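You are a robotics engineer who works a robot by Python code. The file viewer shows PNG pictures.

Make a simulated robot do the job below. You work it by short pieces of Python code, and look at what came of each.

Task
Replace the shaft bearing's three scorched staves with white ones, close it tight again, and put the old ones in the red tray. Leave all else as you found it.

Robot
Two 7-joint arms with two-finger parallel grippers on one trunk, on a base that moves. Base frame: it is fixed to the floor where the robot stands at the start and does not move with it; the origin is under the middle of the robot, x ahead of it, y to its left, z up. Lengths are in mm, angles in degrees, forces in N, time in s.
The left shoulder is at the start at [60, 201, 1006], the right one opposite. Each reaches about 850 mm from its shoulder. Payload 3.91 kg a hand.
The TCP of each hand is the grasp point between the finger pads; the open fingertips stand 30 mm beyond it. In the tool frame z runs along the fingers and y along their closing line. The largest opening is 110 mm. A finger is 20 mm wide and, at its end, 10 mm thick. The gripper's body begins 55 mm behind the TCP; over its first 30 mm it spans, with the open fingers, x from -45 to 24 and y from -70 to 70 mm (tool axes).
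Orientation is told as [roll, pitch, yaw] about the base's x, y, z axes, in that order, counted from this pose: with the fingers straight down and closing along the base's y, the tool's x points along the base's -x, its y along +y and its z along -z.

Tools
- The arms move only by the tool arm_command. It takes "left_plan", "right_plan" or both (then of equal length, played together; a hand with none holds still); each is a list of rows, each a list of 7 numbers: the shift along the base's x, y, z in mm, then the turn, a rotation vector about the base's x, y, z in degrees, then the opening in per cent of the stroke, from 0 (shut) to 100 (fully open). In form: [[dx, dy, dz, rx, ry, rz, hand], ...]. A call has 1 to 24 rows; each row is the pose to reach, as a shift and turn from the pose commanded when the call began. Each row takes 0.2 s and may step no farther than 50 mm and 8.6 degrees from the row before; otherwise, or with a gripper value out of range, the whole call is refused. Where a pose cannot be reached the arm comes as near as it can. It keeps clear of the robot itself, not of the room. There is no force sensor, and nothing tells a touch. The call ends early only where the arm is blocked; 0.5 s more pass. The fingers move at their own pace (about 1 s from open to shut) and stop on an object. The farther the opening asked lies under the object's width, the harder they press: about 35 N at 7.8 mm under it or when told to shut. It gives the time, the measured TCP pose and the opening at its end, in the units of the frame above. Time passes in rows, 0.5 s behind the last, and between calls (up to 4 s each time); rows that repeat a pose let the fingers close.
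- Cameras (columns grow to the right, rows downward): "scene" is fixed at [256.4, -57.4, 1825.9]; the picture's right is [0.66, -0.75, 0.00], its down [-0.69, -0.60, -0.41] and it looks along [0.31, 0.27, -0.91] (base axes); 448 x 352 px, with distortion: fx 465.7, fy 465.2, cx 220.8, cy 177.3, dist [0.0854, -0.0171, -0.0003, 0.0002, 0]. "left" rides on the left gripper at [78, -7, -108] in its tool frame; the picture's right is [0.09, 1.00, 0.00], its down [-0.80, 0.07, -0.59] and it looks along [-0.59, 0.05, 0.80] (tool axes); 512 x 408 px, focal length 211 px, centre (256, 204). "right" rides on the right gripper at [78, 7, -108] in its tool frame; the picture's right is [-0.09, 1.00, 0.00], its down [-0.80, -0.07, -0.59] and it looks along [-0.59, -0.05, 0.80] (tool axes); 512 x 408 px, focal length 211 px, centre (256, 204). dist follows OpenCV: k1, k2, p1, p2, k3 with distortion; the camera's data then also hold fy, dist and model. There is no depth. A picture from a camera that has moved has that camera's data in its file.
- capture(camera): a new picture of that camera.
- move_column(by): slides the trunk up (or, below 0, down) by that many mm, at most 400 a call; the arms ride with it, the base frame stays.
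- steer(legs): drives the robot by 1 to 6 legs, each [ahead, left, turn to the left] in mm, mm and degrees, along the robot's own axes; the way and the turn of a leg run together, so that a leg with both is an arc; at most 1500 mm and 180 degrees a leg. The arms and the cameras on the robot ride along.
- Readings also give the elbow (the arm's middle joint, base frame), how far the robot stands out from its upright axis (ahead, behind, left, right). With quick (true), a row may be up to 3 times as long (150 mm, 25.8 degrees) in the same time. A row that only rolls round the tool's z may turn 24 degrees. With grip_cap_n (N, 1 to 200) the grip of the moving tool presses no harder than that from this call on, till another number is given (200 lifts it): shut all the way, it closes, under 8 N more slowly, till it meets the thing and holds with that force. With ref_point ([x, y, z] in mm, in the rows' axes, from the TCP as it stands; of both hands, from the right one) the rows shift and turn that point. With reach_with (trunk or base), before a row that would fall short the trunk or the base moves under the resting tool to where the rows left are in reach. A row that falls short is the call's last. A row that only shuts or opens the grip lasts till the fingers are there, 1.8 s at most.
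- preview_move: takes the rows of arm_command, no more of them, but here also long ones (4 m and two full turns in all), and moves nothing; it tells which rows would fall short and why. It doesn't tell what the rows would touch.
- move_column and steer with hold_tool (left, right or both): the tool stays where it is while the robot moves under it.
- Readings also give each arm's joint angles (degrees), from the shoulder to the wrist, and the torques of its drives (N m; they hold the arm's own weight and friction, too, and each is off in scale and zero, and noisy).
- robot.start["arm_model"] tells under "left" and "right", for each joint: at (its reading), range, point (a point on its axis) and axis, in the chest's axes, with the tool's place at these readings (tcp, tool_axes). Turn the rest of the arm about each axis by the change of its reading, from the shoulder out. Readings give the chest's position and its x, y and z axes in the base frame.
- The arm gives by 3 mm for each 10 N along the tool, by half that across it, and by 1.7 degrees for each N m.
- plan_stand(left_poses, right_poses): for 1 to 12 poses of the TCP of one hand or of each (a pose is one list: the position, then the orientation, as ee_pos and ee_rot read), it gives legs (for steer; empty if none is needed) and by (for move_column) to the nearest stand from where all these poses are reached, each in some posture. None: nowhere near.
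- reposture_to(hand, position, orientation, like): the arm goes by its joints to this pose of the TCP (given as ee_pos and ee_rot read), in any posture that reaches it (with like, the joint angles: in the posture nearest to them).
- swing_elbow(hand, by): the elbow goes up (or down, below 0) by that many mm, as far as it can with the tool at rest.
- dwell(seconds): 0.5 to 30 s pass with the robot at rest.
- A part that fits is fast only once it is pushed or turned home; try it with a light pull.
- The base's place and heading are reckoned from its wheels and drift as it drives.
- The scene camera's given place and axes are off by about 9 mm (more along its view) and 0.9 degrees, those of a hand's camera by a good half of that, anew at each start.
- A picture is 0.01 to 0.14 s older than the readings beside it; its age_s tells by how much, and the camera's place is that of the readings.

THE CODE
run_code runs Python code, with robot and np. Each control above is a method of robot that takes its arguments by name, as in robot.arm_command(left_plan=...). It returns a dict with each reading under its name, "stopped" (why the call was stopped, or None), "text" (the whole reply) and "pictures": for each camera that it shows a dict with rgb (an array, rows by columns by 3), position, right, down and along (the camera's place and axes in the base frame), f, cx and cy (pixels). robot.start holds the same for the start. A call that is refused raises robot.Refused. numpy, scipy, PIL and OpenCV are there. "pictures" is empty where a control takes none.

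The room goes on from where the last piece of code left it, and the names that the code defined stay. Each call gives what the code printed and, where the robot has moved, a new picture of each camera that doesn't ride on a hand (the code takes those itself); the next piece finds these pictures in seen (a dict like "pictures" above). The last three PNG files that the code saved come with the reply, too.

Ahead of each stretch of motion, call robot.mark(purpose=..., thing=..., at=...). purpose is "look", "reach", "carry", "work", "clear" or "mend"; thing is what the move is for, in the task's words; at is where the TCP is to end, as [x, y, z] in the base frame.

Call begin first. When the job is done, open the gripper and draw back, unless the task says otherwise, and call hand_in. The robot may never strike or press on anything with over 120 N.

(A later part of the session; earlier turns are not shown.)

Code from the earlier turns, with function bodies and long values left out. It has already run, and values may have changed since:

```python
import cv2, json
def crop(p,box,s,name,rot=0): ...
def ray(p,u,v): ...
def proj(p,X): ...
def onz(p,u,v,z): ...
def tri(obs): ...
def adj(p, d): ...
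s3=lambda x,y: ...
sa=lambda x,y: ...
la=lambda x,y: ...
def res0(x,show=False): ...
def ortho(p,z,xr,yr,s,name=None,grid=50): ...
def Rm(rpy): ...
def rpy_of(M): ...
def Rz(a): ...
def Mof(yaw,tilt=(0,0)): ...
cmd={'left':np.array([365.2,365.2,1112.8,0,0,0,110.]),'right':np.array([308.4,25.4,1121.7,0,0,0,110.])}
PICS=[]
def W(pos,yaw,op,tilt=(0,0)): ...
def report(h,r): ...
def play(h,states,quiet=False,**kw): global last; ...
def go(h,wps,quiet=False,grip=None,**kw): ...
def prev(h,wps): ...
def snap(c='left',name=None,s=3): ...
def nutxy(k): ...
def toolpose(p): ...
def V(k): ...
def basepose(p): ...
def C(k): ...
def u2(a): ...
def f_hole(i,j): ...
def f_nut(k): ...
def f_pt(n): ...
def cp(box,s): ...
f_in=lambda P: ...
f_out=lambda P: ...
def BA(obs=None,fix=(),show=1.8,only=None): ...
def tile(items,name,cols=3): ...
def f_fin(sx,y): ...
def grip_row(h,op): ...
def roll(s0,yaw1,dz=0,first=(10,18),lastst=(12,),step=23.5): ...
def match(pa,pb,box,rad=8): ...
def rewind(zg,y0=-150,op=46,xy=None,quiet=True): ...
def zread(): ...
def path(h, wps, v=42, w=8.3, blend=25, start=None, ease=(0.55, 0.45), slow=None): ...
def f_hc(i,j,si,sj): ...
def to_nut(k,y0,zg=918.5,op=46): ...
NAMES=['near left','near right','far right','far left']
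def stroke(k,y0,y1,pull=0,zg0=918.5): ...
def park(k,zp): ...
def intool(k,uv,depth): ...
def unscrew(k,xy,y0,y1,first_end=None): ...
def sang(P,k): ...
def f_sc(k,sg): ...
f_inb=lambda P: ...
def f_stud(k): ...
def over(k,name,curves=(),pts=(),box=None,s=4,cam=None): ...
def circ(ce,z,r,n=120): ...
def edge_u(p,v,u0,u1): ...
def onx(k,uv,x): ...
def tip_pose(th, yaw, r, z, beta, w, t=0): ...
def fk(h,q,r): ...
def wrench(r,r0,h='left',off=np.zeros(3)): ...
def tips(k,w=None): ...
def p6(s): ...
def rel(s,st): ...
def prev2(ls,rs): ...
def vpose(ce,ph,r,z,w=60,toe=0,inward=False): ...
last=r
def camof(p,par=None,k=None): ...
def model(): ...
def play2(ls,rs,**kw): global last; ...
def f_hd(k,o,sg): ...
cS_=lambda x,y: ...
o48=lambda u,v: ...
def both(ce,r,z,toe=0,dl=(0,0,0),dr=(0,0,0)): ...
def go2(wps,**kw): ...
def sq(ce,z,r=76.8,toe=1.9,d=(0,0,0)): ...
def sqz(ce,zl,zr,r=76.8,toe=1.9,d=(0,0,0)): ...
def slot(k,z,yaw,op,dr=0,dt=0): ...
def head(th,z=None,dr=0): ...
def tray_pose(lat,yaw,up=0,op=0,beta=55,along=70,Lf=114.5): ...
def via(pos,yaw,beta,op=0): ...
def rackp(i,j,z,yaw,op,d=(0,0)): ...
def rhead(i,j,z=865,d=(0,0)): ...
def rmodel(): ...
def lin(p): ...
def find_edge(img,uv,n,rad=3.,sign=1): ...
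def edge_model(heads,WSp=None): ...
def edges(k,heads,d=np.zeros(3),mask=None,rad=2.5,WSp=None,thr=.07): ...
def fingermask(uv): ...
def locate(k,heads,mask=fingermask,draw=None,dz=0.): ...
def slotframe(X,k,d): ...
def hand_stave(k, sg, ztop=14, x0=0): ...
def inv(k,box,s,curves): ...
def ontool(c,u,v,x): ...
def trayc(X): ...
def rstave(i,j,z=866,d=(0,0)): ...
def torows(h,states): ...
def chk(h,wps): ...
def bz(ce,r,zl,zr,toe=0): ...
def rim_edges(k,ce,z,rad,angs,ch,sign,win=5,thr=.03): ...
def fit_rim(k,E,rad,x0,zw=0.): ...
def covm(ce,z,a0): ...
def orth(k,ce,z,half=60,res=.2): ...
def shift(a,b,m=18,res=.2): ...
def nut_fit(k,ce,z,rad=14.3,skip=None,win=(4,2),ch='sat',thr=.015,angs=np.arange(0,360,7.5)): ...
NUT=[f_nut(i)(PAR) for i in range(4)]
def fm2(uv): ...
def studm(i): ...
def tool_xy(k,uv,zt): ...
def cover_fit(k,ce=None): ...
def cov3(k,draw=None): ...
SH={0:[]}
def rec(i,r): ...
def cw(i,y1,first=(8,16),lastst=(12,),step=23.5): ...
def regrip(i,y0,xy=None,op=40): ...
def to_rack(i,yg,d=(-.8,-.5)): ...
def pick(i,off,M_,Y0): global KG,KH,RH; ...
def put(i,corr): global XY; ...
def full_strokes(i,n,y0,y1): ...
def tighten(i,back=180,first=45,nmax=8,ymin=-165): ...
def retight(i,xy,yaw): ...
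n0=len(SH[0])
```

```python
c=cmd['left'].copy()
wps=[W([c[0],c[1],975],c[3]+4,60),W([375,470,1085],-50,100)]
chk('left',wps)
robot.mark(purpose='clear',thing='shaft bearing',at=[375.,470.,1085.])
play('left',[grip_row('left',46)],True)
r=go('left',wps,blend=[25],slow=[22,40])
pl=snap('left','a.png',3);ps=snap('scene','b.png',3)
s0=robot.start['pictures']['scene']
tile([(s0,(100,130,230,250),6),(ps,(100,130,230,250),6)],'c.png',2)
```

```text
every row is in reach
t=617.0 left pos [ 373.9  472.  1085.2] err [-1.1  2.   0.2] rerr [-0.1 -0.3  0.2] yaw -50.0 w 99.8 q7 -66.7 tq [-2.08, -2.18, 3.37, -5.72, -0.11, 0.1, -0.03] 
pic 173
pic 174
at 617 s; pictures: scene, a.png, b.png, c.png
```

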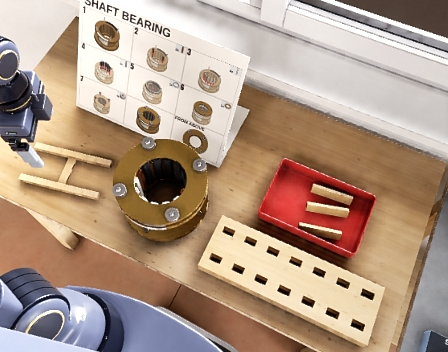

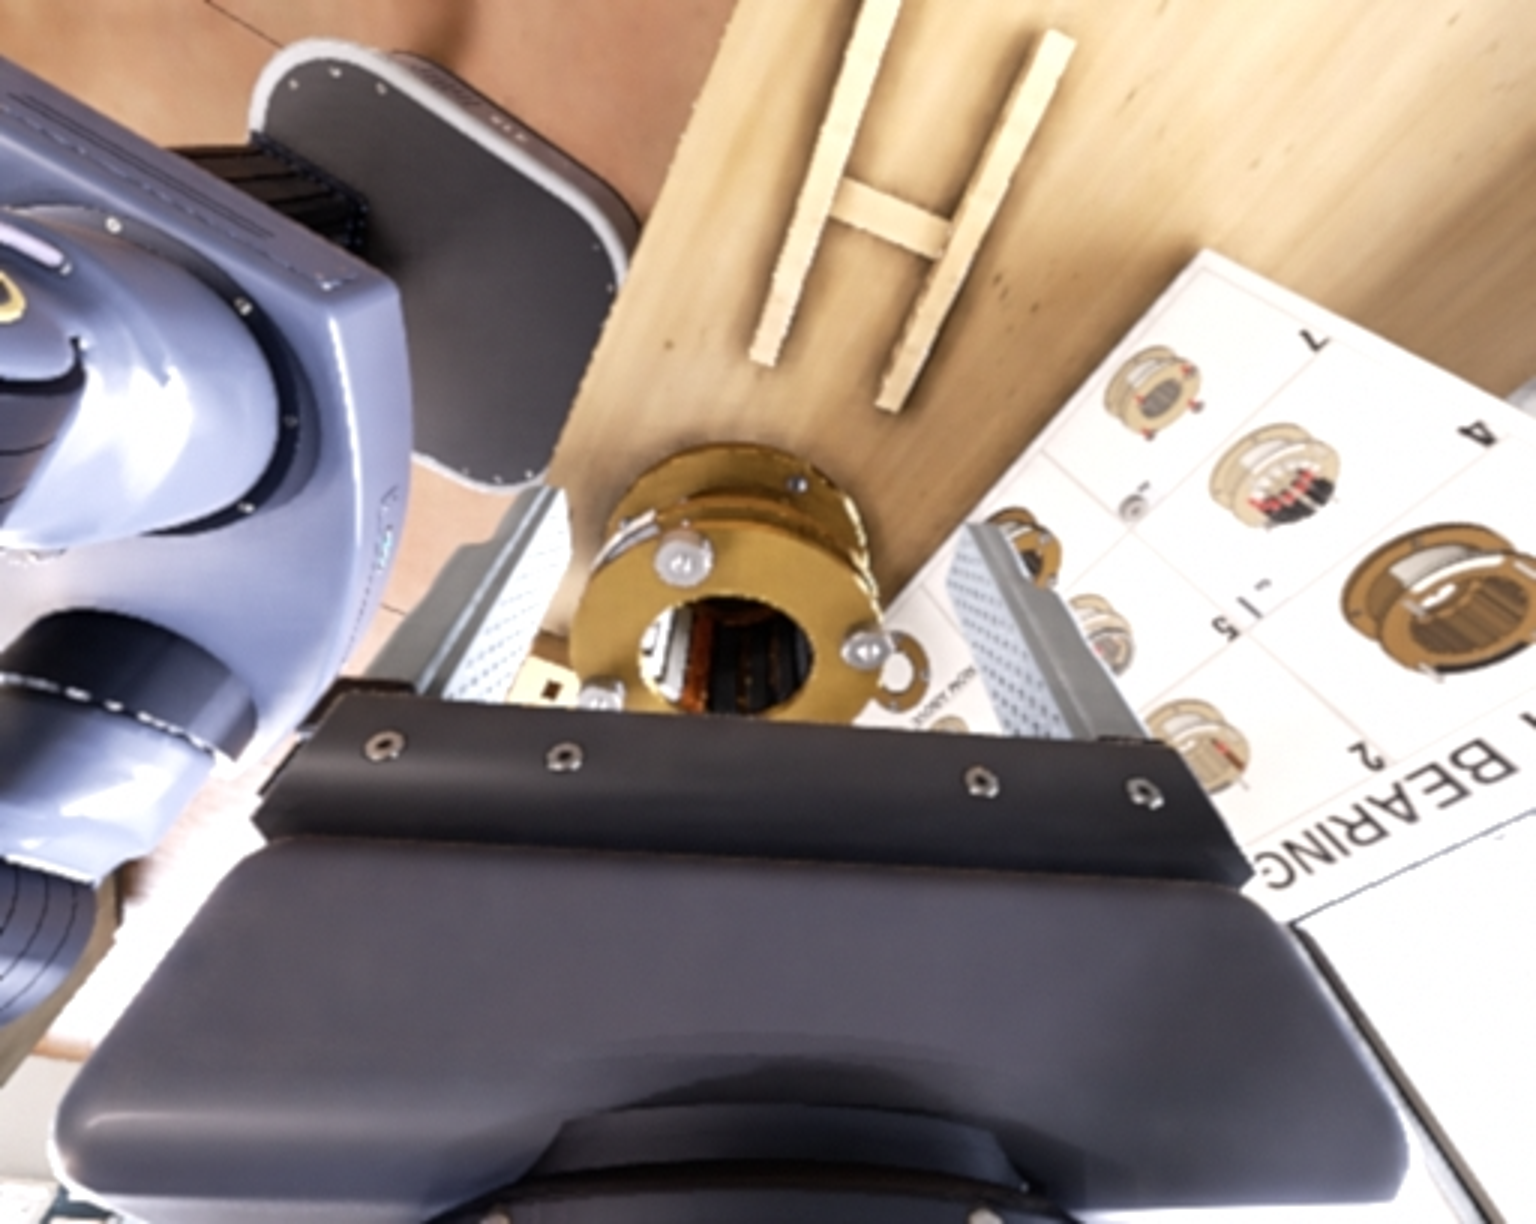

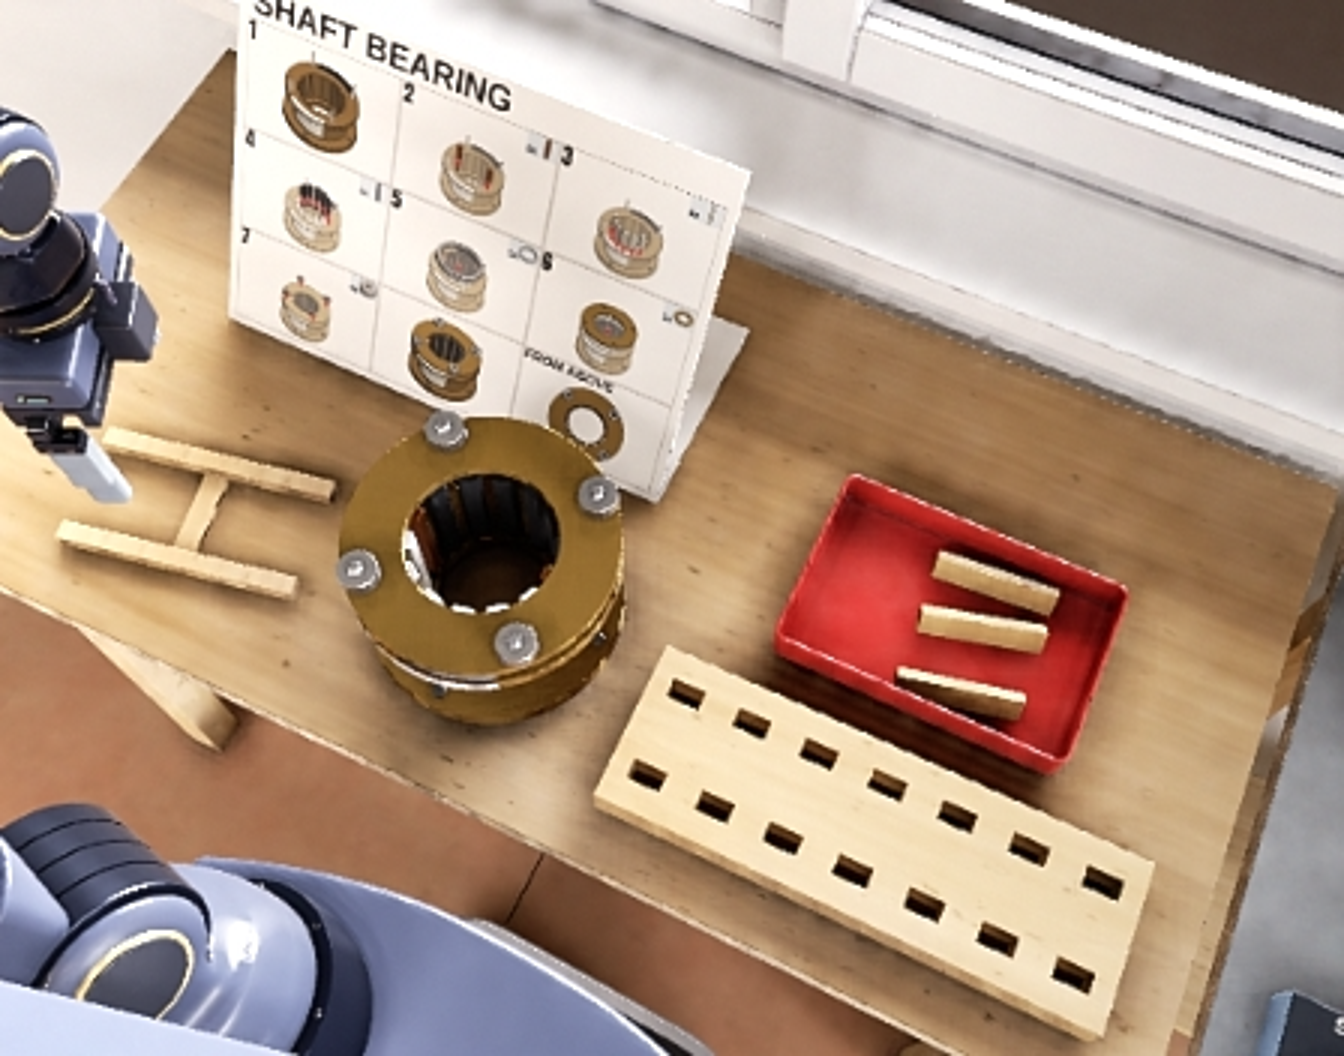

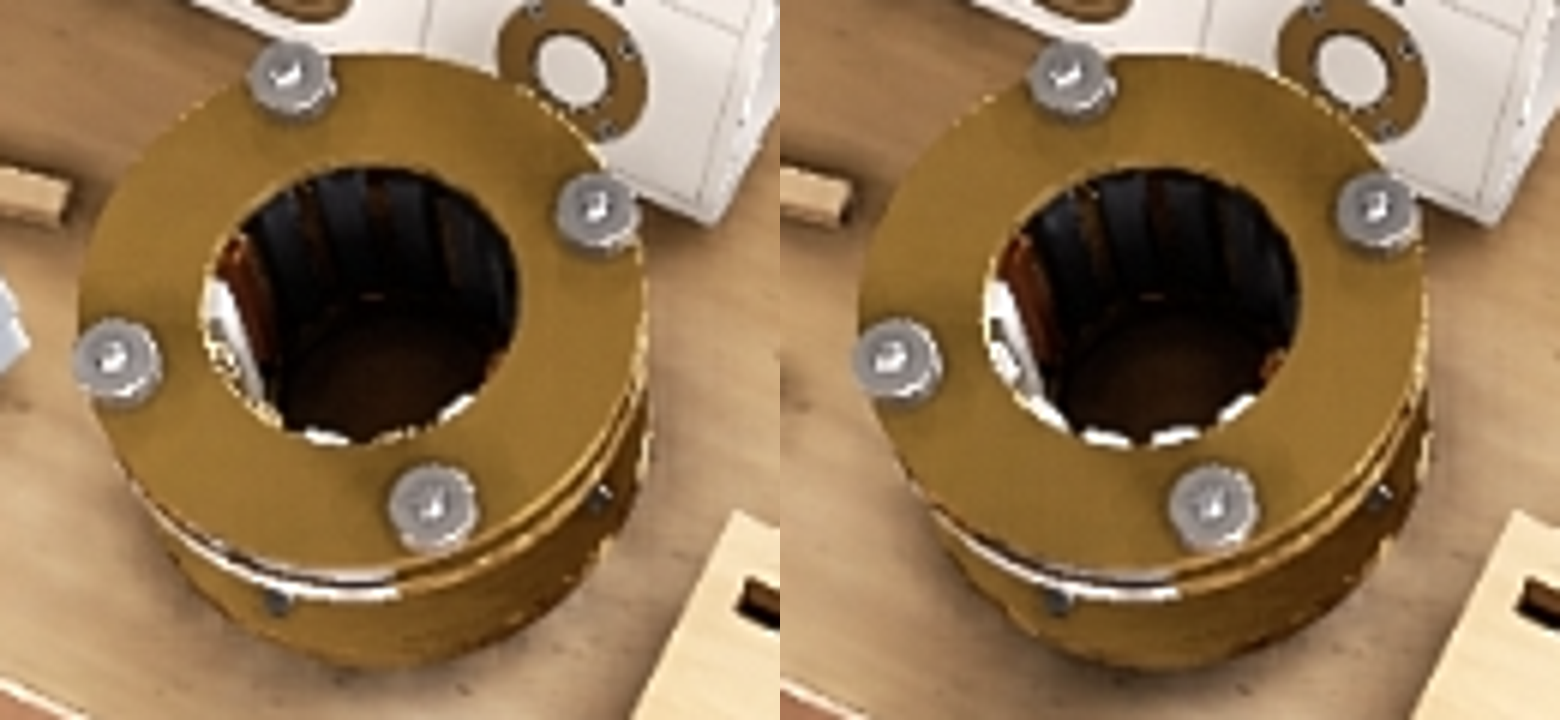

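```python
a,b=s0['rgb'].astype(float),ps['rgb'].astype(float)
b*=np.median(a.reshape(-1,3),0)/np.median(b.reshape(-1,3),0)
df=np.clip(np.abs(cv2.GaussianBlur(a,(3,3),0)-cv2.GaussianBlur(b,(3,3),0)).max(2)*3,0,255).astype('u1')
tile([(s0,(0,0,448,352),1.7),(np.dstack([df]*3),(0,0,448,352),1.7)],'a.png',2)
```

```text
at 617 s; pictures: a.png
```

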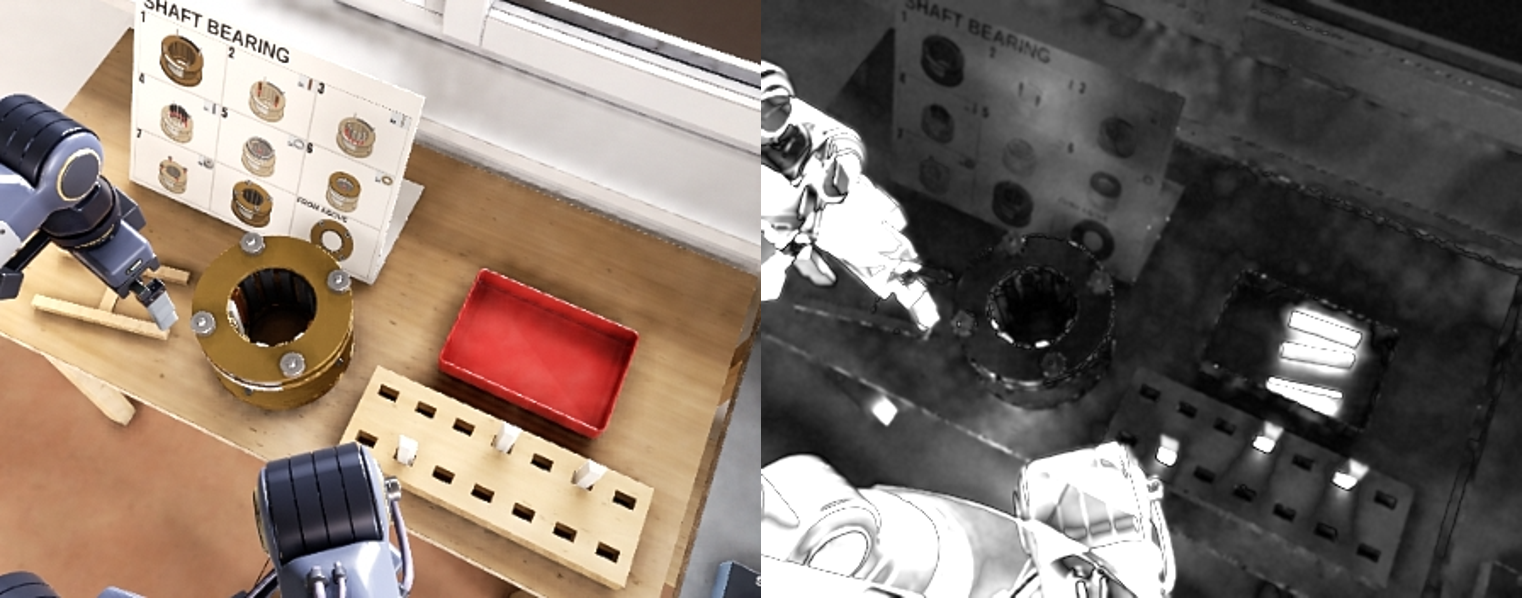

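```python
tile([(s0,(20,195,110,270),8),(ps,(20,195,110,270),8)],'a.png',2)
print(onz(C(174),72,243,0),last['robot x, y, heading'],last['stands out'])
```

```text
[291.8 736.2   0. ] [134.1, 61.8, 13.0] [388.0, 287.0, 438.0, 459.0]
at 617 s; pictures: a.png
```

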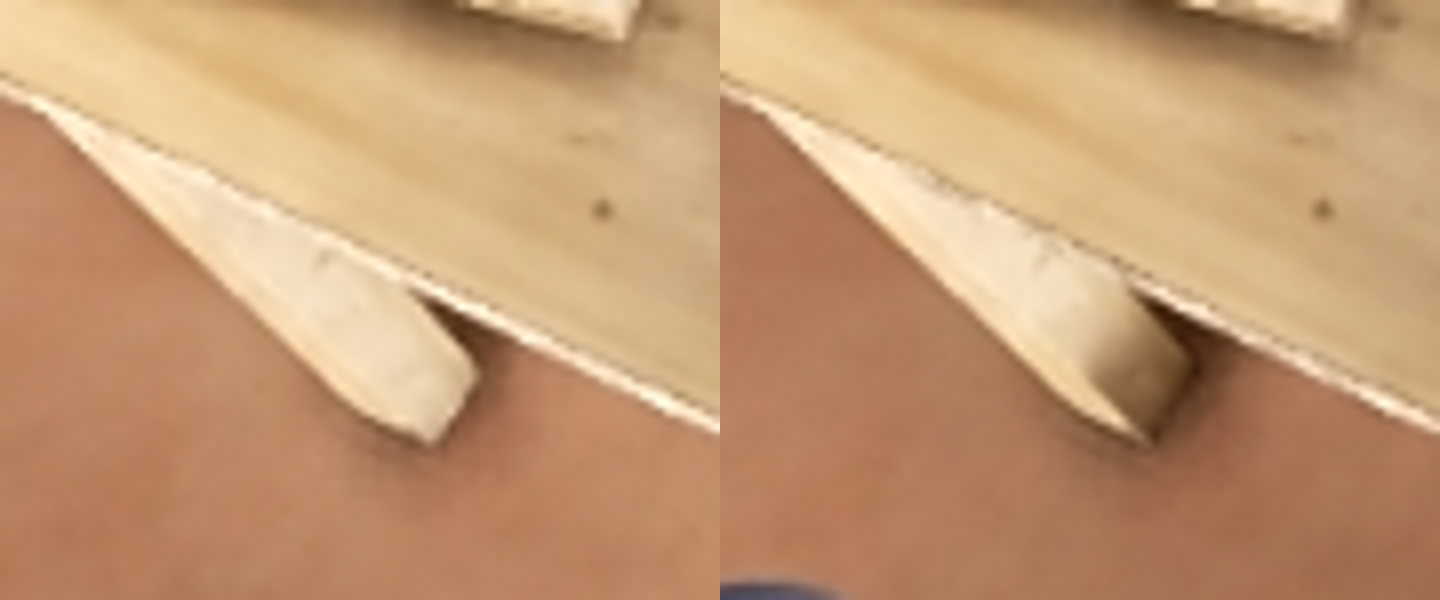

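Request:
hand_in()

```text
Handed in.
```

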